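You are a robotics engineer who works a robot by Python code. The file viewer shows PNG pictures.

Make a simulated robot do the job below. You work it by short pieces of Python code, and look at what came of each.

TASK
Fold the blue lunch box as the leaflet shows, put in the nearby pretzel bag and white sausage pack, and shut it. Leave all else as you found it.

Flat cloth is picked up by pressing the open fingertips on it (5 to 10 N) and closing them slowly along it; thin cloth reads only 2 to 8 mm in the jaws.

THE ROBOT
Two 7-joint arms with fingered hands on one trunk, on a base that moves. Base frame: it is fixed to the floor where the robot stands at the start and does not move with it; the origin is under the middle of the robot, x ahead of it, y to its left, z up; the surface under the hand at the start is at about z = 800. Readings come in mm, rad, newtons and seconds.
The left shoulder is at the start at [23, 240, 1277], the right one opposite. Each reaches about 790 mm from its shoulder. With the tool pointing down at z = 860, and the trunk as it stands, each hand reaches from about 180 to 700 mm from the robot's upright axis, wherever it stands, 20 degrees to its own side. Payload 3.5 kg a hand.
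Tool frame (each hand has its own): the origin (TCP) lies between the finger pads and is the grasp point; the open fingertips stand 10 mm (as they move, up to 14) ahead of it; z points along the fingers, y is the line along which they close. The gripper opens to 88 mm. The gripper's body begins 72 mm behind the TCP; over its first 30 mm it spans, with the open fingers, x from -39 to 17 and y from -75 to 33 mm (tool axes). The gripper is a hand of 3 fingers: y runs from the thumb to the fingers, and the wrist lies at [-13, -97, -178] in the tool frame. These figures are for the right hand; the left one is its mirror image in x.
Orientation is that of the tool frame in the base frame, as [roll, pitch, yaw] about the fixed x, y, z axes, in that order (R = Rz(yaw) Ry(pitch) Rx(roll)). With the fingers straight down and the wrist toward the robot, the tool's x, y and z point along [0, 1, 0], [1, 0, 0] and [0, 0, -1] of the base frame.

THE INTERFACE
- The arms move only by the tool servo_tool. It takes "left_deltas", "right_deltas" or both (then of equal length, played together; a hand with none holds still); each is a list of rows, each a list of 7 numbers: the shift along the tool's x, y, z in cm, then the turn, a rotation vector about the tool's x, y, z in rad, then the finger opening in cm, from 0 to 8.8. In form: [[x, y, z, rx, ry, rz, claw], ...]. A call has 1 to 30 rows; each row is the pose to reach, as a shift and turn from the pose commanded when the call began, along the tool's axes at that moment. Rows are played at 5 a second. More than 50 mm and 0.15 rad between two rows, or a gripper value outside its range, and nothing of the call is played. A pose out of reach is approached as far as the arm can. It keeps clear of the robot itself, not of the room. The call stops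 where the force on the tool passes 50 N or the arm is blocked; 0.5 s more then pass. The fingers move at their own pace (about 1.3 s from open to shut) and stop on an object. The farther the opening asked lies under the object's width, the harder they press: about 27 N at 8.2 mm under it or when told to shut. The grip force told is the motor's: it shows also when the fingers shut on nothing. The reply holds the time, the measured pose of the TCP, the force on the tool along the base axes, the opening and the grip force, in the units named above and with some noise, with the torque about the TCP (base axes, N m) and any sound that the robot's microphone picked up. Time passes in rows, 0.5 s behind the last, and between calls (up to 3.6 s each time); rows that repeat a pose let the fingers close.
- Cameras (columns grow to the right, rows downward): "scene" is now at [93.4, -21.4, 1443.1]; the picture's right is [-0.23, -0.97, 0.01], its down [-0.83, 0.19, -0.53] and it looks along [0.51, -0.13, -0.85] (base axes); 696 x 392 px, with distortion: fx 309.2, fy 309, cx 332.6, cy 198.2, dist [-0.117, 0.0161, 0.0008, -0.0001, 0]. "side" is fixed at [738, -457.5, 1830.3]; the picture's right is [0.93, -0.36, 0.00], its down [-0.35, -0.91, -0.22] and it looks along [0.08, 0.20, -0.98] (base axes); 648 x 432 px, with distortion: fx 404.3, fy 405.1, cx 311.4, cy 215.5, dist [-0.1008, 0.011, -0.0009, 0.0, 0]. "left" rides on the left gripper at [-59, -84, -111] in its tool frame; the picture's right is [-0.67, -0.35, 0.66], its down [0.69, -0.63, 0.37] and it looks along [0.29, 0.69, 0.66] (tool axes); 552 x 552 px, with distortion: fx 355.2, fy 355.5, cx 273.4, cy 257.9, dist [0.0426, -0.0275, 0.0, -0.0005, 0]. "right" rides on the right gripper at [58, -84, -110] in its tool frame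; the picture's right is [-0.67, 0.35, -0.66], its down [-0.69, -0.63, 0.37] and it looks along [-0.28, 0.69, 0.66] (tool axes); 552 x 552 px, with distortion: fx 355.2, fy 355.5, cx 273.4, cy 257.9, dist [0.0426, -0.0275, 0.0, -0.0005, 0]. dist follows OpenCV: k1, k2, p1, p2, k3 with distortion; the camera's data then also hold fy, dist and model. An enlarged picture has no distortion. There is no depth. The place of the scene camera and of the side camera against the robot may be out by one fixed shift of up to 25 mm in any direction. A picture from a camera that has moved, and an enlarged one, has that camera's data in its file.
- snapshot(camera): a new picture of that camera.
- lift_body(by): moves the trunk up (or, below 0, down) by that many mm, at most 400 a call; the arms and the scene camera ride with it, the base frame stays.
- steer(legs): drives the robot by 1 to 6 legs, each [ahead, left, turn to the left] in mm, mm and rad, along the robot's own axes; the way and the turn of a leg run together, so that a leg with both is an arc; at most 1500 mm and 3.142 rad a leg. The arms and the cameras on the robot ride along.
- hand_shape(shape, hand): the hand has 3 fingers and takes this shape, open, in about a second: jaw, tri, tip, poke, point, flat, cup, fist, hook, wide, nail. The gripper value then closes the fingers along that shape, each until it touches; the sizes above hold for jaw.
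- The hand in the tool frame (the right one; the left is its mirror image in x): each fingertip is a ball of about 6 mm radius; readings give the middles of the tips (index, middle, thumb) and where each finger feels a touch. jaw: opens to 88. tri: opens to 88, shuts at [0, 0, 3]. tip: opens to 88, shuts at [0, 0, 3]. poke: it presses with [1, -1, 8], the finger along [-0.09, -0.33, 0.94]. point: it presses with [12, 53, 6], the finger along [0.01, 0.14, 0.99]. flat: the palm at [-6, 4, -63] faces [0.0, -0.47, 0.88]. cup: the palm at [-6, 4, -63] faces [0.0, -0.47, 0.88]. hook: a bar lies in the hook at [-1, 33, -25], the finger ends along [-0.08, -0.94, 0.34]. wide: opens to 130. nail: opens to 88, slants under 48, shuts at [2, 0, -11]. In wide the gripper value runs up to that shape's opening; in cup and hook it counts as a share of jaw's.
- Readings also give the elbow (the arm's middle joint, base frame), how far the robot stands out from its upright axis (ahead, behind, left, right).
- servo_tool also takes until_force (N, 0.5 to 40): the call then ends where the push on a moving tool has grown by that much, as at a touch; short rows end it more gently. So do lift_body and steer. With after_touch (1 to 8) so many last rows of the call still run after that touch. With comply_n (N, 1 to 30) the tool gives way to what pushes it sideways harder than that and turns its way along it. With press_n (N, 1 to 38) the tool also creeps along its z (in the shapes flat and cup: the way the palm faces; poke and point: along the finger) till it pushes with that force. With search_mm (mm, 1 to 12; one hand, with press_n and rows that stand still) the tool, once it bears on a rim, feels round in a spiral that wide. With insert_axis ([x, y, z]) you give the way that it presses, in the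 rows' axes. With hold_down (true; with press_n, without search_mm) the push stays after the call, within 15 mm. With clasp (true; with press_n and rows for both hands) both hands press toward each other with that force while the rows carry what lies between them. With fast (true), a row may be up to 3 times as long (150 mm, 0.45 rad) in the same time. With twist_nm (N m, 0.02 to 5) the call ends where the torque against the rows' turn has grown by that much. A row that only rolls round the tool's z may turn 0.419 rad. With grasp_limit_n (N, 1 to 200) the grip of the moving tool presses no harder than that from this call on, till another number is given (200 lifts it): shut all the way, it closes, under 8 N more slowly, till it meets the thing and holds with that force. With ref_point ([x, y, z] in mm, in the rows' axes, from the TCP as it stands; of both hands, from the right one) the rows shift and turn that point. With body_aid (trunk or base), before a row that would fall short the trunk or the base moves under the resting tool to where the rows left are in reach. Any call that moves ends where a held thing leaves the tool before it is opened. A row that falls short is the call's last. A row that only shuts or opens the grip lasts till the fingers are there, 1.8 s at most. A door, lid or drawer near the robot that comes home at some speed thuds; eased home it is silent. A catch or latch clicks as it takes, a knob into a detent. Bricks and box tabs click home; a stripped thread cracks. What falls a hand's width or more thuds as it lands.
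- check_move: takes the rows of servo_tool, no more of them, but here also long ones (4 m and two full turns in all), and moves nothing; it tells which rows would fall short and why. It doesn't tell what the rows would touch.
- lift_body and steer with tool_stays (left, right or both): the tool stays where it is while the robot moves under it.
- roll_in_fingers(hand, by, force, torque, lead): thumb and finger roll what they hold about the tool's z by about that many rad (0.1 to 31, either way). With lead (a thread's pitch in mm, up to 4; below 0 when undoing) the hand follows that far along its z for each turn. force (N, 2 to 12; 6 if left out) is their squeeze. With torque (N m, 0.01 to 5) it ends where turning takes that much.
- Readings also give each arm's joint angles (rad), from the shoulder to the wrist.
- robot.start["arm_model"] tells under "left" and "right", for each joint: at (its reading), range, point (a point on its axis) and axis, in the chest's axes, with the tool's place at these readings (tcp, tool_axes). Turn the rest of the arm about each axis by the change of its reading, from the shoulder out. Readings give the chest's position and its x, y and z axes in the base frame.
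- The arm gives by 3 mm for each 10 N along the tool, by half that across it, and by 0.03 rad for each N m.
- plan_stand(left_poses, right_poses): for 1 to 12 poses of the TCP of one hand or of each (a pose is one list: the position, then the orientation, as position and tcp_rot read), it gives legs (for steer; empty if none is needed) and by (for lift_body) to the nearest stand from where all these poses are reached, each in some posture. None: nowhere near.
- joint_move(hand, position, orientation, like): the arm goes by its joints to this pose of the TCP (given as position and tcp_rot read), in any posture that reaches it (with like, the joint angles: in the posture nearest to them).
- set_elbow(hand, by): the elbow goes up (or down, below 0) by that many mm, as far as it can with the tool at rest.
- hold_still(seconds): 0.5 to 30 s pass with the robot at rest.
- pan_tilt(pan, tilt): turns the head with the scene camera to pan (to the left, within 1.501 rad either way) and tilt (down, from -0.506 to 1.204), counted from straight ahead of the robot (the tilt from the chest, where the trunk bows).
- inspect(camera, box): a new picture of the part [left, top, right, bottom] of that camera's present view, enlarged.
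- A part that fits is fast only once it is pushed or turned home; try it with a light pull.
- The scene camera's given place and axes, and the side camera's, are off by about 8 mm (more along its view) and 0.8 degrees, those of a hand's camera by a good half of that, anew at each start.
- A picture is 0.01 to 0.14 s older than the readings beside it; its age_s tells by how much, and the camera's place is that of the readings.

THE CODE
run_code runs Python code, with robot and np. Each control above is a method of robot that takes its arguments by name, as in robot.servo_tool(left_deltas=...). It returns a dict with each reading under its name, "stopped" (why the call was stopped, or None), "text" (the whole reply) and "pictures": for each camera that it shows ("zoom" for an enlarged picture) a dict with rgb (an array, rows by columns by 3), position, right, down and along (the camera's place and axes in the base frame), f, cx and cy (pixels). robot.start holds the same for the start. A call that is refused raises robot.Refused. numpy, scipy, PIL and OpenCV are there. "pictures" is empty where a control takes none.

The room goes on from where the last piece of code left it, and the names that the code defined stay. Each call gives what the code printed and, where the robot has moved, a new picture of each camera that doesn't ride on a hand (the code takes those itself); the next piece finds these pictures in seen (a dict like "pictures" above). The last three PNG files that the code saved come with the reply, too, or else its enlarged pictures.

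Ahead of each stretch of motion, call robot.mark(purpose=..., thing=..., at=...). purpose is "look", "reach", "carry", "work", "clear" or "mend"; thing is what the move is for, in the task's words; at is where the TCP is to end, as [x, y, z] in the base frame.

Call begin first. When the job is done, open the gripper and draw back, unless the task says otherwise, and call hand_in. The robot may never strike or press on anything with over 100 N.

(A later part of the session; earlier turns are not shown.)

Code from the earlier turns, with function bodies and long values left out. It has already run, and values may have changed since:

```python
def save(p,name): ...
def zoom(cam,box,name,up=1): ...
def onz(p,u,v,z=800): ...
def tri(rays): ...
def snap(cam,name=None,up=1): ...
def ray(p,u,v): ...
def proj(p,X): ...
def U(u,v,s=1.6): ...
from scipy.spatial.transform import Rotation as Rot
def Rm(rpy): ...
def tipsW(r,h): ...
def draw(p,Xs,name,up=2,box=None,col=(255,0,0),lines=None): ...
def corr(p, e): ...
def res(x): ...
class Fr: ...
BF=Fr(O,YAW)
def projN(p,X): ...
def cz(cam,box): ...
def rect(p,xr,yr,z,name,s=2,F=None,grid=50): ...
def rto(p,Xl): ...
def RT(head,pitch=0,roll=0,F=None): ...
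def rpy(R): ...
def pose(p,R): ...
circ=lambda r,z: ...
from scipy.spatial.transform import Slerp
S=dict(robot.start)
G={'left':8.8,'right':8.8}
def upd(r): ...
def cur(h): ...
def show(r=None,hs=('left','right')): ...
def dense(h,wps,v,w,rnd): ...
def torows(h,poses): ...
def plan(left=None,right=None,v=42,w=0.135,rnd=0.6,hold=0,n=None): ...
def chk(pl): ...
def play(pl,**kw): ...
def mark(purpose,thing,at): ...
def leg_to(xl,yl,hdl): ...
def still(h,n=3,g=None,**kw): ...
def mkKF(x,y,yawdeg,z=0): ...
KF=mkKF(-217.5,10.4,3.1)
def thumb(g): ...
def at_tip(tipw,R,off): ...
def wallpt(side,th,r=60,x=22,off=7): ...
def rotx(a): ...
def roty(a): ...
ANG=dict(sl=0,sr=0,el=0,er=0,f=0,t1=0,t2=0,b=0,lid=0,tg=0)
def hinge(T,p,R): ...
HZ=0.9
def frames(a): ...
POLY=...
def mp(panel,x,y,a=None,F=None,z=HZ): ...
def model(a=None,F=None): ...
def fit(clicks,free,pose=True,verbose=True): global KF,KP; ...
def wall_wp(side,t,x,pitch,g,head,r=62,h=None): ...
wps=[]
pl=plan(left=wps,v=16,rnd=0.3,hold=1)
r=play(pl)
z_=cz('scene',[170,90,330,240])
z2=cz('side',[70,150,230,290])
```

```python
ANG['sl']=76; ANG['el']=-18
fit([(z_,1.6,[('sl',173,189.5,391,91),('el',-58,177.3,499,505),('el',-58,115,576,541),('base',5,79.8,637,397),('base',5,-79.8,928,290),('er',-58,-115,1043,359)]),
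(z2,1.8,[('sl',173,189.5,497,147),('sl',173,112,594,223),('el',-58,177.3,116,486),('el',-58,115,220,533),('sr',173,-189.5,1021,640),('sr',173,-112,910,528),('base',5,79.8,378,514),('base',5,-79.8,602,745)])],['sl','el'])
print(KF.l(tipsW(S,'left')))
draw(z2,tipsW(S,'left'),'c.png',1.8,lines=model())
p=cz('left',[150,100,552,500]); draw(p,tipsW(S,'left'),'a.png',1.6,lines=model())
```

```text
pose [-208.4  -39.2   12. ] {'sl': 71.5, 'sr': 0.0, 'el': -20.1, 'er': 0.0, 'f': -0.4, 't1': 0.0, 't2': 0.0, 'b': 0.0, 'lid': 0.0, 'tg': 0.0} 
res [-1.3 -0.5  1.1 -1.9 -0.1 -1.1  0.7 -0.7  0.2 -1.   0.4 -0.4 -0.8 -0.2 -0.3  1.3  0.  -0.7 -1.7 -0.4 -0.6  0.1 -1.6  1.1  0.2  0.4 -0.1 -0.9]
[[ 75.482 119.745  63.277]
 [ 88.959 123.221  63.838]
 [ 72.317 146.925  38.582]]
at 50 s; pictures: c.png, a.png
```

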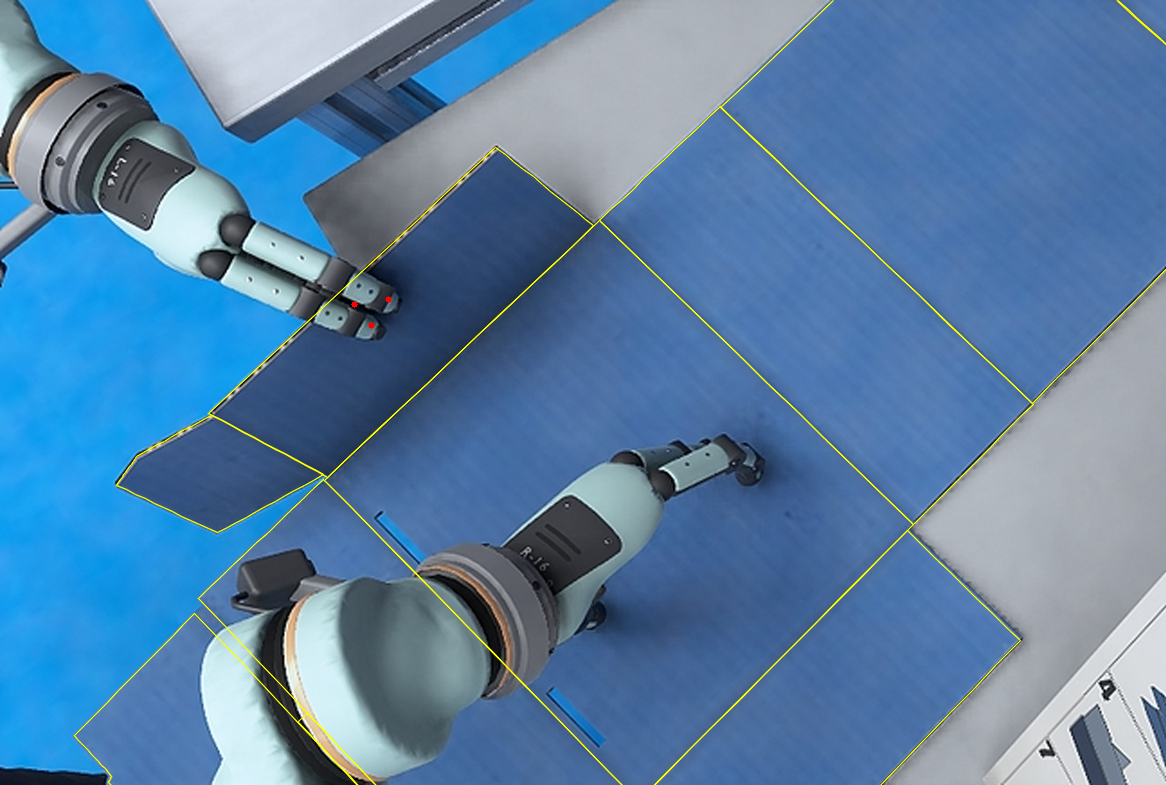

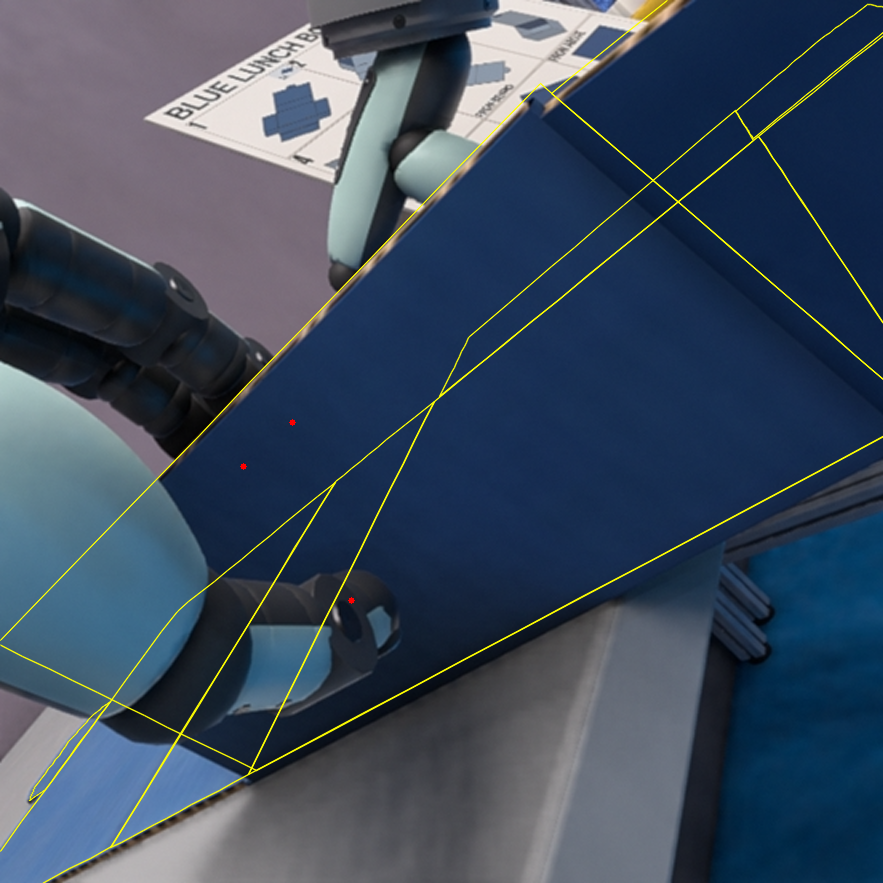

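```python
def meas(h): return np.array(S[h+'_position'],float),Rm(S[h+'_tcp_rot'])
def cur(h):
    p,R=meas(h); F=np.array(S[h+'_ft_force'],float)
    if np.linalg.norm(F)>3:
        p=p-R@((F@R)*[0.17,0.17,0.3])
    return p,R
def spheres(h,g):
    m=1 if h=='right' else -1; o=g*5+6
    L=[('idx',(5,o,2),7),('mid',(-9,o,3),7),('thumb',(0,-o,2),7),('thumb2',(0,-(0.6*o+16),-25),10),('thenar',(0,-(0.25*o+30),-60),19),
       ('pip',(-2,0.5*o+26,-35),17),('mcp',(-3,22,-72),22),('palm',(-8,-15,-90),32),('cuff',(-13,-55,-125),42),('wrist',(-13,-97,-178),52),('cam',(60,-88,-114),22)]
    return [(n,np.array([m*c[0],c[1],c[2]],float),r) for n,c,r in L]
def dbox(p,lo,hi):
    lo=np.array(lo,float);hi=np.array(hi,float); d=np.maximum(lo-p,p-hi)
    return np.linalg.norm(np.maximum(d,0))+min(d.max(),0)
def dquad(p,a,b,c):
    u=b-a;v=c-a;s=np.clip((p-a)@u/(u@u),0,1);t=np.clip((p-a)@v/(v@v),0,1); return np.linalg.norm(p-a-s*u-t*v)
LEAF=[np.array(q,float) for q in((-48,-234,0),(-85,-660,0),(102.6,-246,266))]
def dpanel(pw,k,a=None,F=None):
    Rr,t=frames(a or ANG)[k]; q=((F or KF).l(pw)-t)@Rr; P=np.array(POLY[k])
    return dbox(q,[*P.min(0),0],[*P.max(0),1.8])
def clear(pl,panels=(),lim=12,a=None):
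    for h,ps in pl.items():
        best={}
        for i,(p,R,g) in enumerate(ps):
            for n,c,r in spheres(h,g):
                w_=p+R@c; q=BF.l(w_)
                D={'table':dbox(q,(-173,-800,-40),(525,203,0)),'next':dbox(q,(-173,222,10),(525,1200,53)),'leaf':dquad(q,*LEAF),'wall':527-q[0]}
                for k in panels: D[k]=dpanel(w_,k,a)
                for oh in pl:
                    if oh!=h and h=='left':
                        p2,R2,g2=pl[oh][i]; D['other']=min(np.linalg.norm(p2+R2@c2-w_)-r2 for n2,c2,r2 in spheres(oh,g2))
                if len(pl)==1:
                    oh='left' if h=='right' else 'right'; p2,R2=meas(oh); D['other']=min(np.linalg.norm(p2+R2@c2-w_)-r2 for n2,c2,r2 in spheres(oh,G[oh]))
                for k,d in D.items():
                    if d-r<lim and d-r<best.get((n,k),(1e9,))[0]: best[(n,k)]=(round(d-r,1),i)
        print(h,len(ps),'rows; near:',{f'{n}-{k}':(float(v[0]),v[1]) for (n,k),v in best.items()})
pL,RL=cur('left'); pR,RR=cur('right')
RhL=RT(-4,1,F=KF); Rs=RT(50,68,F=KF)
pl=plan(left=[(pL+KF.R@[0,20,58],RL,3.6),(KF.w((95,125,122)),RT(-38,15,F=KF),6.0),(KF.w((112,44,90)),RhL,8.8),(KF.w((112,40,14)),RhL,8.8,30)],
 right=[(pR+[0,0,45],RR,7.5),(KF.w((30,-150,70)),RT(30,35,F=KF),5.0),(at_tip(KF.w((-45,-215,12)),Rs,thumb(3.6)),RT(50,62,F=KF),3.6),(at_tip(KF.w((-42,-215,-14)),Rs,thumb(3.6)),Rs,3.6,25),(at_tip(wallpt(-1,-6,60,-19),Rs,thumb(3.6)),Rs,3.6,20)],rnd=0.4)
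clear(pl,('sl','el','sr','er')); print(chk(pl))
```

```text
left 16 rows; near: {'idx-sl': (7.3, 0), 'mid-sl': (4.5, 0), 'idx-table': (5.9, 15), 'mid-table': (4.9, 15), 'thumb-table': (4.1, 15)}
right 16 rows; near: {'thumb-er': (5.2, 15), 'thumb2-er': (-0.8, 15), 'thumb-table': (11.4, 15), 'thenar-er': (11.8, 15)}
every row is in reach
left fingertips at the last pose, as now bent (base frame): [[434.0, -88.0, 812.0], [429.0, -75.0, 812.0], [398.0, -97.0, 812.0]]
right fingertips at the last pose, as now bent (base frame): [[393.0, -311.0, 855.0], [407.0, -313.0, 856.0], [387.0, -349.0, 767.0]]
at 52 s; pictures: scene, side
```

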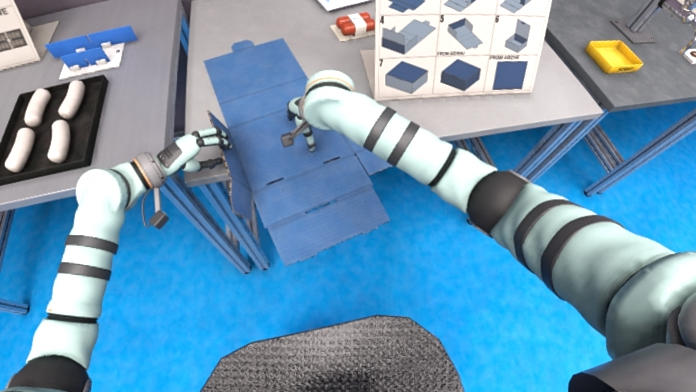

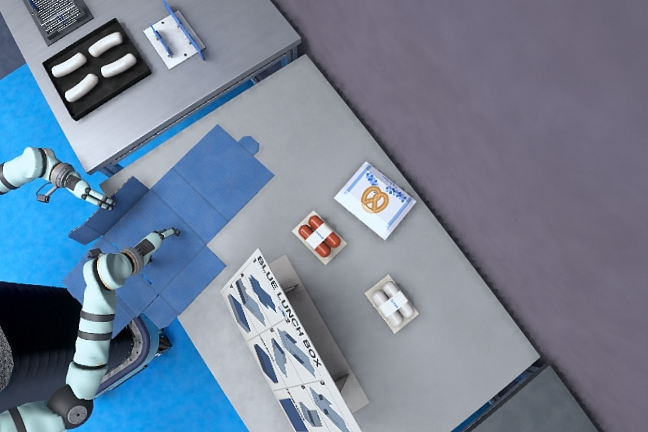

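```python
Rs=RT(50,72,F=KF)
pl=plan(left=[(pL+KF.R@[0,20,58],RL,3.6),(KF.w((95,125,122)),RT(-38,15,F=KF),6.0),(KF.w((112,44,90)),RhL,8.8),(KF.w((112,40,15)),RhL,8.8,30)],
 right=[(pR+[0,0,45],RR,7.5),(KF.w((30,-150,70)),RT(30,35,F=KF),5.0),(at_tip(KF.w((-45,-215,12)),Rs,thumb(4)),RT(50,62,F=KF),4),(at_tip(KF.w((-42,-215,-17)),Rs,thumb(4)),Rs,4,25),(at_tip(wallpt(-1,-9,60,-19),Rs,thumb(4)),Rs,4,20)],rnd=0.4)
mark('reach','right side wall',pl['right'][-1][0])
r=play(pl)
def press_down(h,f=18,depth=14):
    p,R=cur(h); r=play(plan(**{h:[(p+[0,0,-depth],R)]},v=4),until_force=8)
    return still(h,4,press_n=f,hold_down=True)
r=press_down('left'); show(r)
z_=cz('scene',[170,90,420,260]); draw(z_,tipsW(S,'right'),'b.png',1.6,lines=model())
z2=cz('side',[70,150,250,350]); draw(z2,tipsW(S,'right'),'c.png',1.8,lines=model())
```

```text
| left_mean force: [-1.81, 0.27, 13.67]
 | left_still pressing with: 18
 | left_touch: [-, [8.2, 53.3, 9.5], [-1.1, -52.8, 5.9]]
 | right_mean force: [-0.06, 0.09, -0.03]
 | left joints allow a turn about the tool's z of: [1.745, -1.047]
left tcp [-107.9   23.6    3.7] y [0.99 0.14 0.03] z [ 0.03  0.01 -1.  ] F [-2.2 -0.3 17.9] w 81.1 g 0.0 elbow [-406.  236.  179.]
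   tips [[-59.4, 25.5, 7.7], [-59.9, 38.6, 7.9], [-158.6, 16.9, 6.1]] q [0.89, 0.2, -0.78, 1.28, 0.57, -1.59, 1.56]
right tcp [-190.9 -204.9    9.7] y [0.16 0.27 0.95] z [ 0.44  0.84 -0.32] F [-0.3  0.6 -0.1] w 38.0 g 0.1 elbow [-454. -406.  195.]
   tips [[-189.5, -192.3, 32.7], [-176.9, -199.9, 33.2], [-193.9, -209.3, -16.4]] q [0.76, 0.76, -1.46, 0.85, 0.2, 1.67, 0.0]
t 59.4 robot [-685.4   -2.8] -0.2 chest [-685.   -6.  377.]
at 60 s; pictures: scene, side, b.png, c.png
```

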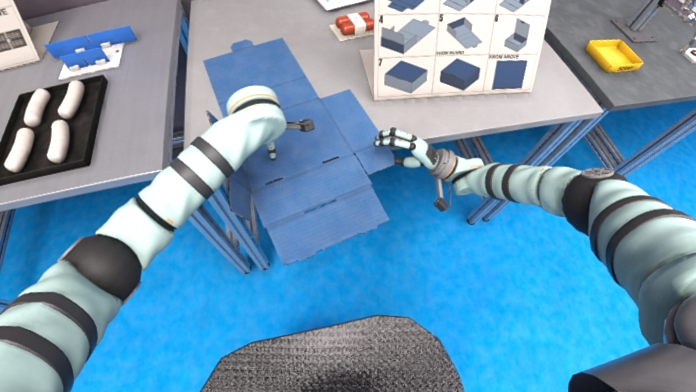

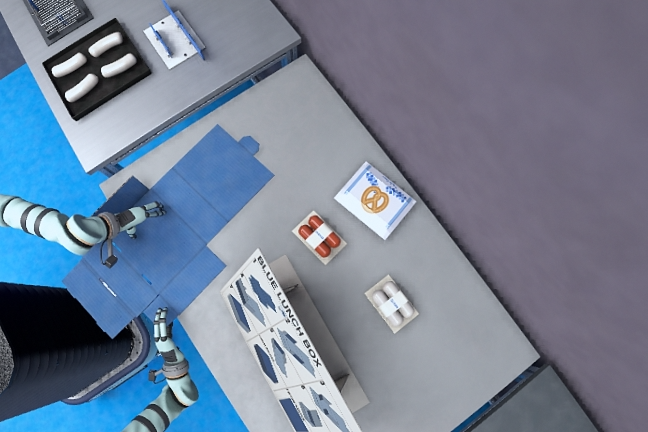

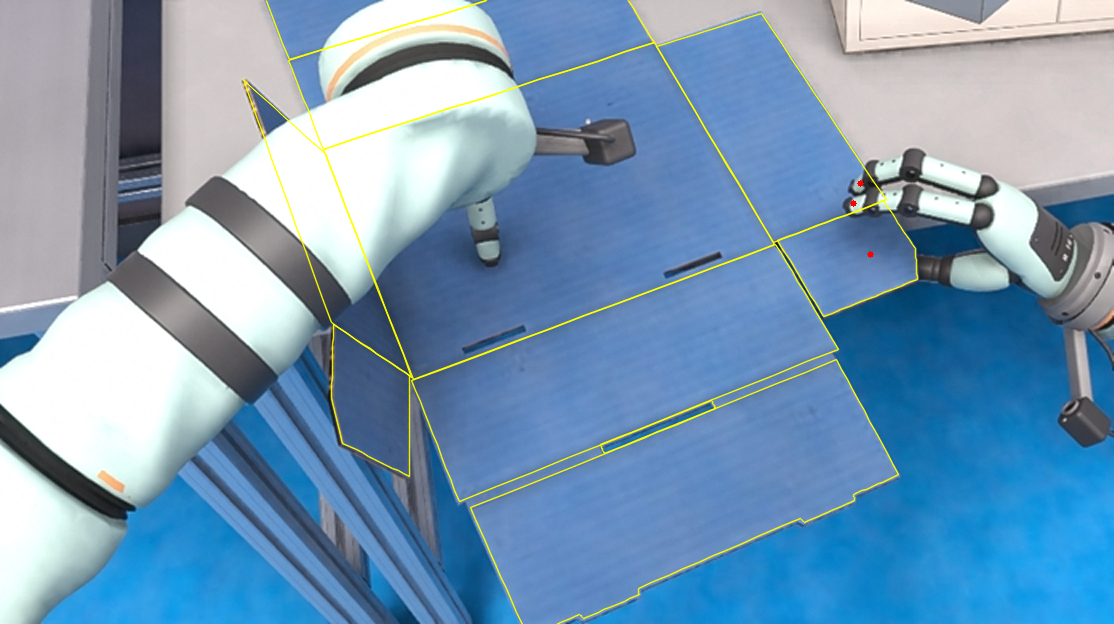

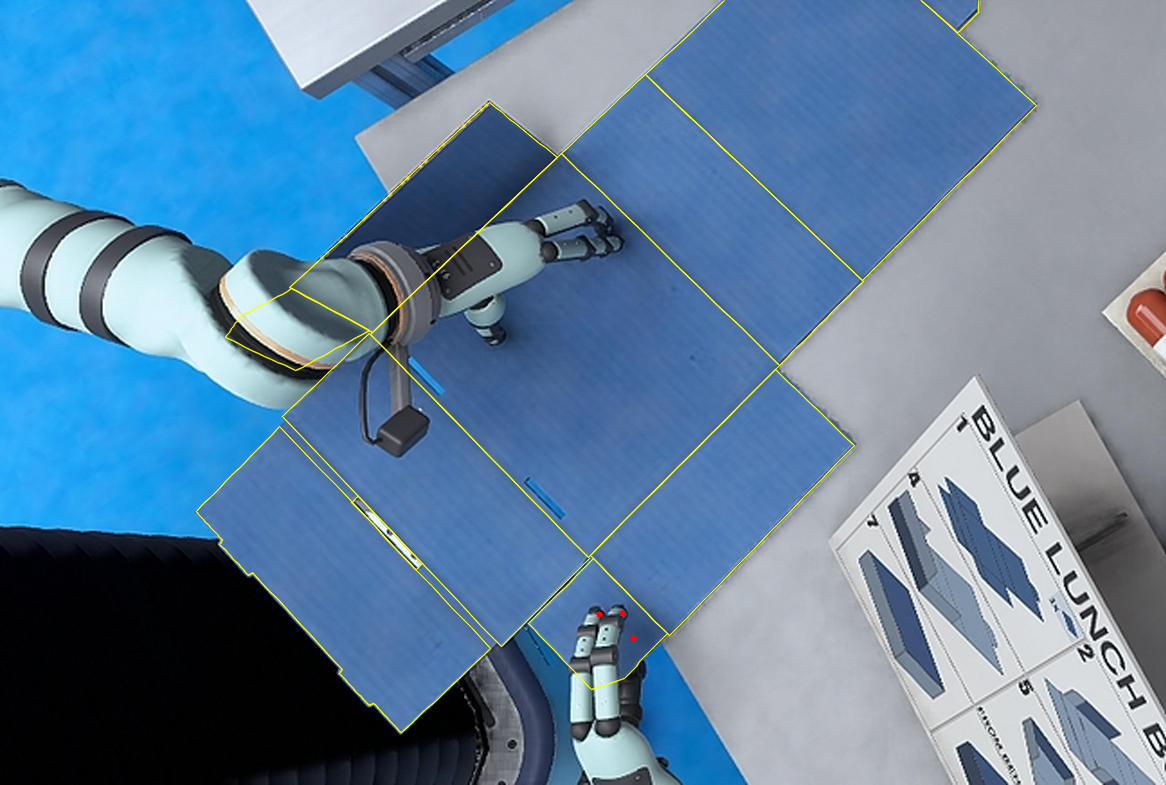

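```python
wps=[]
for t in list(range(0,131,10)):
    x=np.interp(t,[15,30,55,80],[-19,5,38,48]); k=np.clip((t-25)/50,0,1)
    wps.append(wall_wp(-1,t,x,72-10*k,4.0,50+12*k,r=60+4*k))
pl=plan(right=wps,v=14,rnd=0.3,hold=1); clear(pl); print(chk(pl))
pl2={'right':[wall_wp(-1,t,48,62,4.0,62,r=64) for t in(125,113,100,86,72,62,58)]}
mark('work','right side wall',wps[-1][0])
r=play(pl); show(r)
z_=cz('scene',[170,90,420,260]); draw(z_,tipsW(S,'right'),'a.png',1.6,lines=model(dict(ANG,sr=130)))
r=play(pl2); show(r)
z_=cz('scene',[170,90,420,260]); draw(z_,tipsW(S,'right'),'b.png',1.6,lines=model(dict(ANG,sr=72)))
z2=cz('side',[70,150,250,350]); draw(z2,tipsW(S,'right'),'c.png',1.8,lines=model(dict(ANG,sr=72)))
```

```text
right 16 rows; near: {'thumb-table': (10.6, 2), 'wrist-table': (6.5, 6)}
every row is in reach
right fingertips at the last pose, as now bent (base frame): [[407.0, -197.0, 900.0], [421.0, -198.0, 900.0], [411.0, -223.0, 853.0]]
 | left_still pressing with: 18
 | left_touch: [-, [7.7, 52.7, 9.7], [-4.3, -52.0, 6.6]]
 | right joints allow a turn about the tool's z of: [1.047, -3.491]
left tcp [-108.6   23.3    3.7] y [0.99 0.15 0.02] z [ 0.02  0.   -1.  ] F [ 4.  -1.7 19.4] w 77.3 g 0.1 elbow [-401.  235.  177.]
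   tips [[-59.0, 25.3, 7.4], [-59.0, 39.6, 7.7], [-153.8, 15.2, 7.4]] q [0.89, 0.2, -0.76, 1.28, 0.58, -1.61, 1.56]
right tcp [-140.3  -93.1   77.1] y [0.13 0.45 0.88] z [ 0.24  0.85 -0.47] F [-0.3 -0.4  0.7] w 38.3 g 0.0 elbow [-390. -383.  257.]
   tips [[-141.0, -76.9, 97.7], [-127.2, -81.6, 98.7], [-143.1, -102.4, 52.2]] q [1.06, 0.74, -1.56, 1.03, 0.26, 1.26, 0.3]
t 63.7 robot [-685.4   -2.8] -0.2 chest [-683.   -6.  378.]
 | left_still pressing with: 18
 | left_touch: [-, [7.9, 50.9, 10.2], [-2.0, -52.9, 7.3]]
 | right joints allow a turn about the tool's z of: [1.222, -0.349]
left tcp [-106.5   24.6    4.9] y [0.99 0.14 0.03] z [ 0.03  0.01 -1.  ] F [ 3.3 -0.2 17.1] w 77.9 g 0.2 elbow [-403.  235.  178.]
   tips [[-57.0, 26.6, 8.2], [-58.5, 40.5, 8.1], [-152.9, 19.2, 8.6]] q [0.89, 0.2, -0.77, 1.28, 0.58, -1.6, 1.55]
right tcp [-127.4 -168.2   75.4] y [0.14 0.45 0.88] z [ 0.25  0.85 -0.47] F [-0.8 -0.1  0.1] w 38.3 g 0.2 elbow [-396. -389.  255.]
   tips [[-127.7, -152.0, 96.1], [-113.9, -156.8, 96.9], [-130.4, -177.3, 50.5]] q [1.04, 0.77, -1.57, 0.82, 0.13, 1.52, 0.33]
t 66.2 robot [-685.4   -2.8] -0.2 chest [-683.   -6.  378.]
at 67 s; pictures: scene, side, a.png, b.png, c.png
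```

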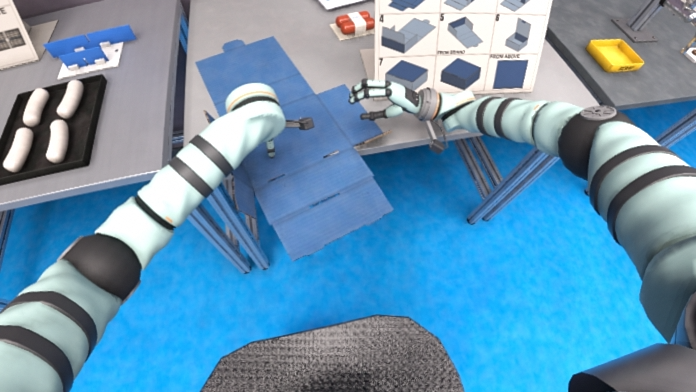

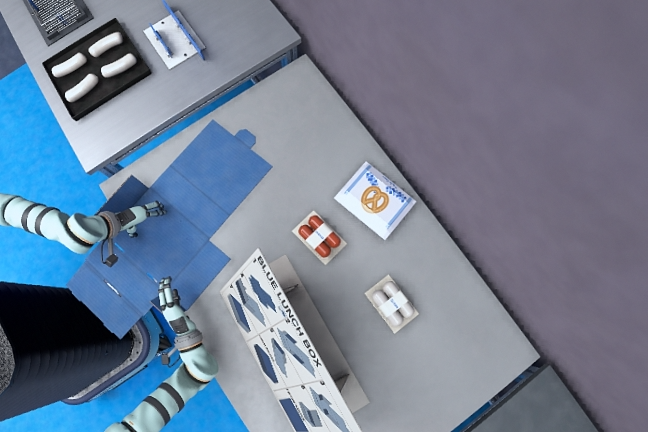

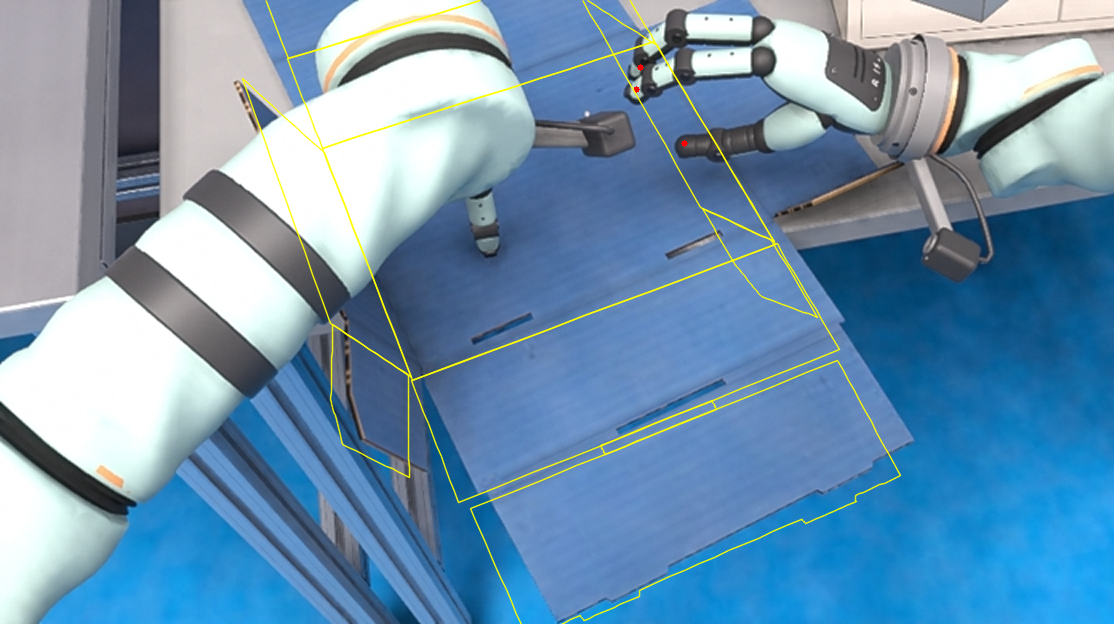

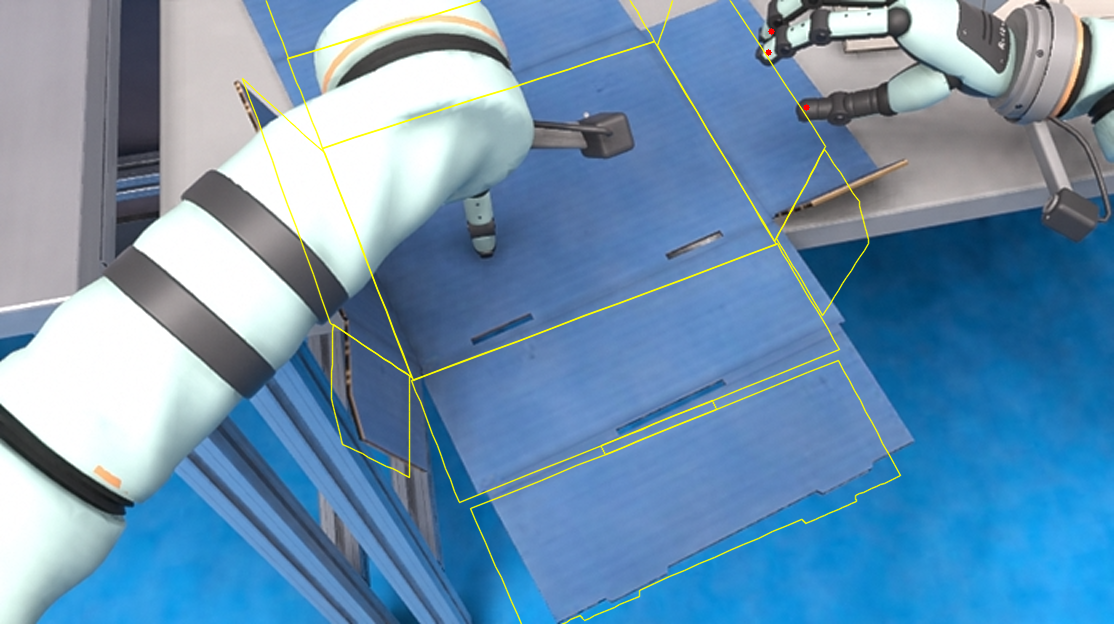

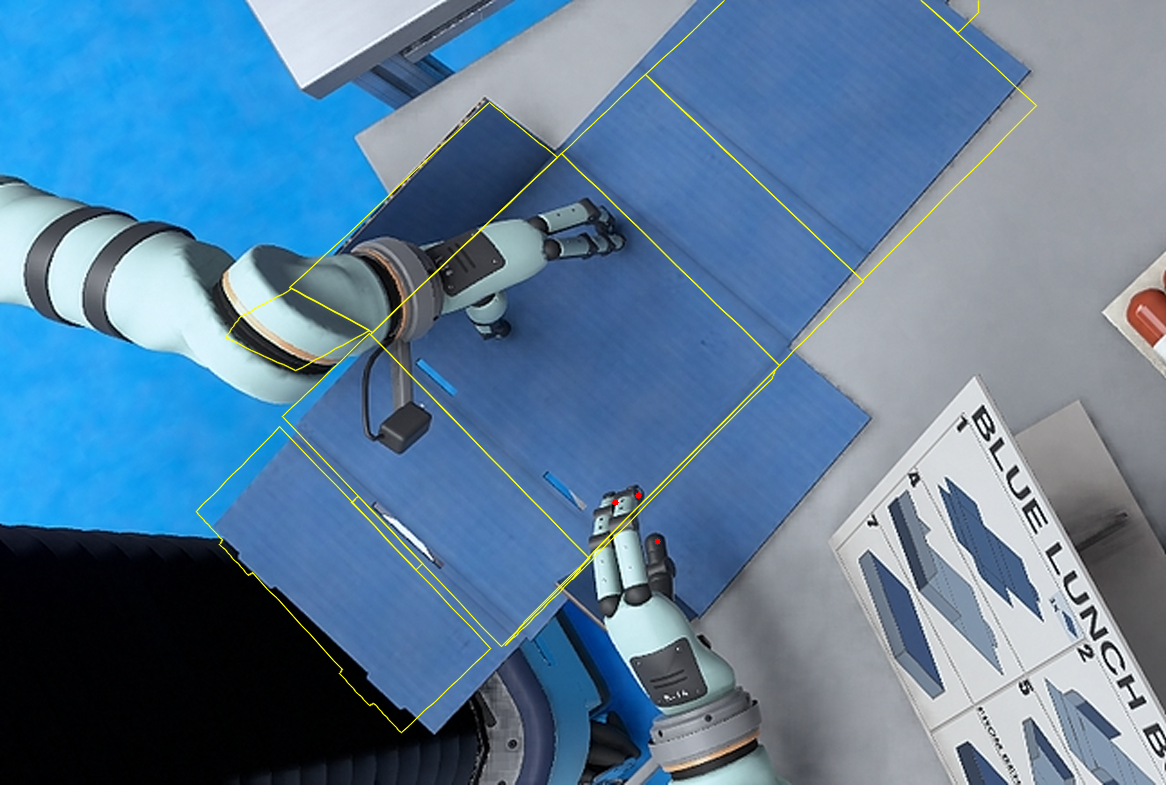

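```python
ANG['er']=70
fit([(z_,1.6,[('sl',173,189.5,237,82),('el',-58,177.3,362,441),('el',-58,115,427,470),('base',5,79.8,473,342),('base',5,-79.8,721,233),('t2',-162,-105.6,913,440),('er',-58,-115,775,217)]),
(z2,1.8,[('lid',434,-111.5,1030,72),('sr',173,-189.5,872,415),('sr',173,-112,790,347),('t2',-162,105.6,216,523),('t2',-162,-105.6,436,733),('sl',173,189.5,485,98),('er',-58,-115,558,586)])],['sl','el','er','sr'])
print(KF.l(tipsW(S,'right')),KF.l(tipsW(S,'left')))
z2=cz('side',[130,240,230,350]); draw(z2,[],'c.png',1.6,lines=model())
z_=cz('scene',[310,90,420,190]); draw(z_,[],'b.png',1.6,lines=model())
p=cz('right',[0,0,552,552]); draw(p,[],'a.png',1.6,lines=model())
```

```text
pose [-198.1  -44.    15.7] {'sl': 71.1, 'sr': 4.9, 'el': -21.0, 'er': 51.3, 'f': -0.4, 't1': 0.0, 't2': 0.0, 'b': 0.0, 'lid': 0.0, 'tg': 0.0} 
res [-1.6 -0.9 -0.  -1.9 -0.5 -0.8  0.3 -1.3  0.3 -0.5 -0.2 -0.8 20.2 -1.   0.2 -0.7 -2.5  1.5 -2.1  0.6 -0.5  2.5  0.4 -0.7 -0.3 -0.1 -6.8 -0.3]
[[  38.558 -122.926   96.081]
 [  50.505 -131.361   96.893]
 [  29.109 -146.634   50.515]] [[154.897  29.836   8.235]
 [157.161  43.658   8.074]
 [ 60.516  48.658   8.597]]
at 70 s; pictures: c.png, b.png, a.png
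```

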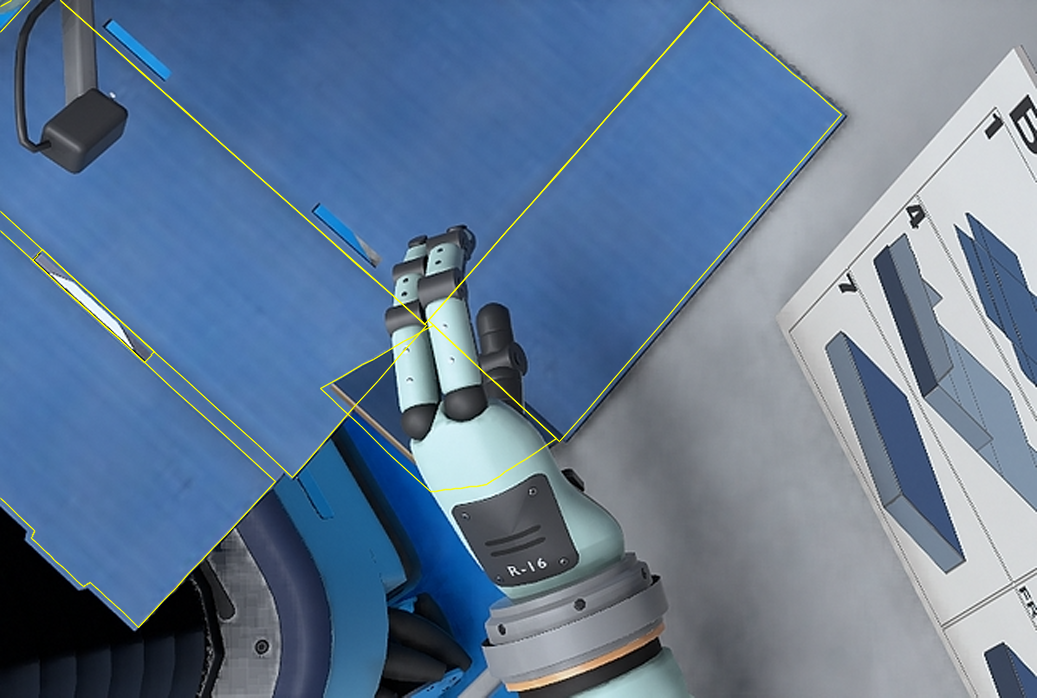

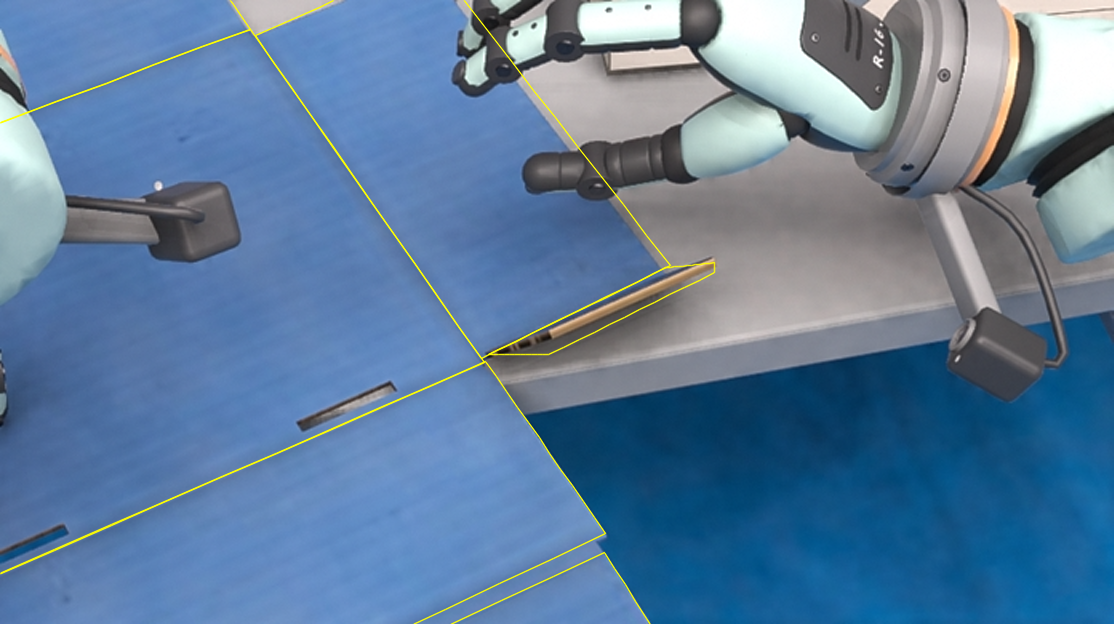

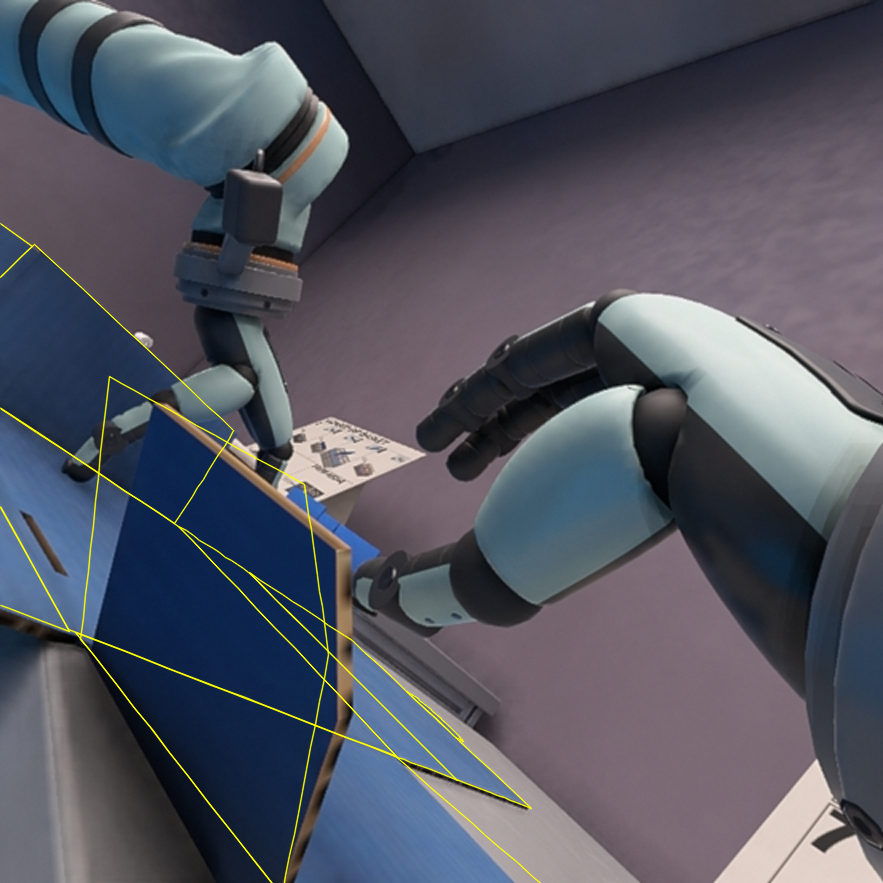

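```python
ANG['sr']=0
fit([(z_,1.6,[('er',-58,-115,551,335),('sr',173,-112,257,35),('base',5,-79.8,394,386)]),(z2,1.6,[('sr',173,-189.5,846,117),('sr',0.5,-189.5,562,441),('er',-58,-115,331,386),('t2',-162,-105.6,138,628)]),(p,1.6,[('er',-58,-115,158,402),('er',-58,-177.3,343,548),('er',-38.3,-187.6,345,700)])],['er'],pose=False)
def ear_pose(side,phi,eps,a=40,h=56,lean=30,fore=0):
    k='er' if side<0 else 'el'; A_=dict(ANG); A_['sr' if side<0 else 'sl']=phi; A_[k]=eps
    Rr,t=frames(A_)[k]; P=KF.w(Rr@np.array([0.5-a,side*(112+h),HZ])+t); n=Rr@np.array([0,0,1.])
    zd=np.array([np.sin(np.radians(fore)),-side*np.sin(np.radians(lean)),-np.cos(np.radians(lean))]); zd=zd-n*(zd@n); zd/=np.linalg.norm(zd)
    R=KF.R@np.array([np.cross(n,zd),n,zd]).T
    return P-R@np.array([0,0,3.]),R
for phi,eps in [(0,56),(30,56),(60,52),(90,45),(120,36)]:
    P,R=ear_pose(-1,phi,eps); print(phi,KF.l(P).round(0),(R[:,1]@KF.R).round(2),(R[:,2]@KF.R).round(2),'wrist',BF.l(P+R@[-13,-97,-178]).round(0))
```

```text
pose [-198.1  -44.    15.7] {'sl': 71.1, 'sr': 0.0, 'el': -21.0, 'er': 58.2, 'f': -0.4, 't1': 0.0, 't2': 0.0, 'b': 0.0, 'lid': 0.0, 'tg': 0.0} 
res [-0.1 -2.  -1.   0.2 -0.1 -0.8 -0.6 -0.3  1.2  0.2  1.1 -1.3  0.1 -0.6 -1.3 -3.7 -0.9 -3.3 -1.1 -0.2]
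0 [ -23. -170.   36.] [ 0.83 -0.    0.56] [ 0.46  0.57 -0.68] wrist [-296. -365.   97.]
30 [ -23. -146.   60.] [0.83 0.28 0.48] [ 0.24  0.6  -0.76] wrist [-254. -361.  143.]
60 [ -24. -114.   68.] [0.79 0.53 0.31] [ 0.    0.5  -0.87] wrist [-216. -323.  187.]
90 [-27. -85.  60.] [0.71 0.71 0.  ] [-0.27  0.27 -0.93] wrist [-180. -256.  220.]
120 [-30. -64.  40.] [ 0.59  0.7  -0.4 ] [-0.58  0.01 -0.82] wrist [-137. -176.  219.]
at 70 s; pictures: none, as the robot has not moved
```

```python
P0,R0e=ear_pose(-1,0,58,a=39,h=54)
pR,RR=cur('right')
pl=plan(right=[(pR+KF.R@[-25,-35,22],Slerp([0,1],Rot.from_matrix([RR,R0e]))(0.3).as_matrix(),4.0),(P0-R0e[:,2]*62,R0e,4.0),(P0,R0e,3.0,20)],rnd=0.4)
clear(pl,('er','sr','f')); print(chk(pl))
sw=[(*ear_pose(-1,phi,np.interp(phi,[40,115],[58,36]),a=39,h=54,lean=np.interp(phi,[0,120],[30,38])),0.0) for phi in range(10,121,10)]
clear({'right':sw},('f',)); print(chk({'right':pl['right'][::2]+sw}))
```

```text
right 11 rows; near: {}
every row is in reach
right fingertips at the last pose, as now bent (base frame): [[424.0, -318.0, 851.0], [434.0, -327.0, 845.0], [389.0, -344.0, 821.0]]
right 12 rows; near: {}
every row is in reach
right fingertips at the last pose, as now bent (base frame): [[349.0, -226.0, 829.0], [360.0, -231.0, 822.0], [345.0, -275.0, 848.0]]
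at 72 s; pictures: scene, side
```

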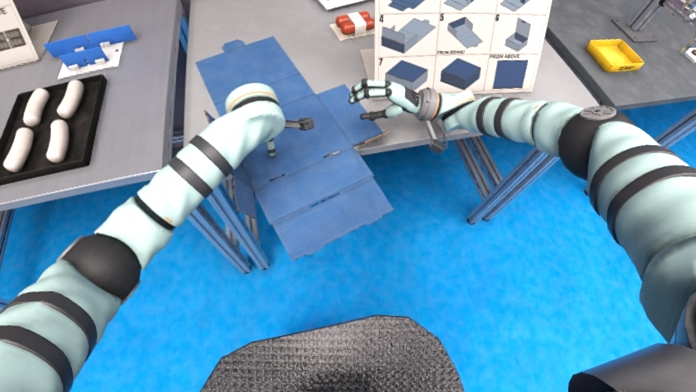

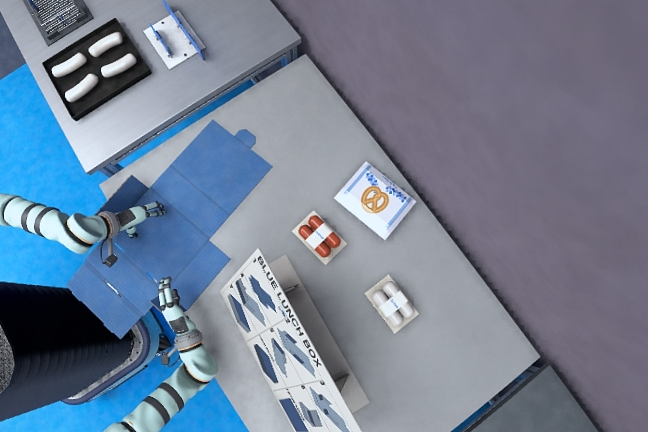

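```python
mark('mend','right side wall: take it by its ear',P0)
r=play(pl); r=still('right',3,g=0.0,grasp_limit_n=14); show(r,('right',))
mark('work','right side wall',sw[-1][0])
r=play({'right':sw[:7]}); show(r)
z_=cz('scene',[200,90,420,260]); draw(z_,tipsW(S,'right'),'b.png',1.6,lines=model(dict(ANG,sr=70,er=49)))
z2=cz('side',[90,180,250,350]); draw(z2,tipsW(S,'right'),'c.png',1.6,lines=model(dict(ANG,sr=70,er=49)))
p=snap('right','a.png',1.4)
```

```text
| left_mean force: [-0.21, -0.18, 17.93]
 | left_still pressing with: 18
 | left_touch: [-, [8.2, 51.7, 9.3], [-4.6, -51.4, 7.4]]
 | right_mean force: [0.33, 0.34, -0.01]
 | right_touch: [[4.8, -0.8, 3.3], [-7.7, 1.0, 4.4], [1.1, -2.2, 1.7]]
 | right joints allow a turn about the tool's z of: [0.175, -4.712]
right tcp [-171.6 -210.6   35. ] y [0.81 0.23 0.53] z [ 0.27  0.66 -0.7 ] F [1.5 0.9 0.2] w 1.0 g 13.3 elbow [-473. -484.  295.]
   tips [[-171.2, -203.9, 36.7], [-164.0, -213.2, 31.4], [-177.5, -211.0, 29.7]] q [0.87, 1.16, -1.47, 1.6, 1.07, 0.52, 0.41]
t 77.0 robot [-685.4   -2.8] -0.2 chest [-684.   -6.  378.]
 | left_still pressing with: 18
 | left_touch: [-, [7.8, 51.2, 9.6], [-3.5, -50.6, 6.7]]
 | right_touch: [[6.6, 1.9, 3.6], [-8.3, -4.1, 2.8], [2.3, -3.2, 1.0]]
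 | right joints allow a turn about the tool's z of: [2.967, -1.396]
left tcp [-108.2   25.3    4.2] y [0.99 0.14 0.03] z [ 0.03  0.01 -1.  ] F [-5.4  2.6 18.8] w 77.3 g 0.1 elbow [-404.  236.  175.]
   tips [[-60.2, 27.7, 8.2], [-62.5, 42.5, 7.6], [-155.8, 18.4, 7.4]] q [0.89, 0.2, -0.77, 1.28, 0.57, -1.6, 1.56]
right tcp [-197.2 -151.5   67.6] y [0.57 0.79 0.22] z [-0.25  0.43 -0.87] F [-0.2 -3.3 -3.6] w 0.4 g 13.8 elbow [-374. -402.  408.]
   tips [[-200.5, -144.7, 68.7], [-190.1, -155.1, 61.6], [-203.9, -156.2, 64.8]] q [1.61, 0.96, -2.19, 1.46, 0.28, 0.73, 1.26]
t 78.9 robot [-685.4   -2.8] -0.2 chest [-684.   -6.  378.]
at 80 s; pictures: scene, side, b.png, c.png, a.png
```

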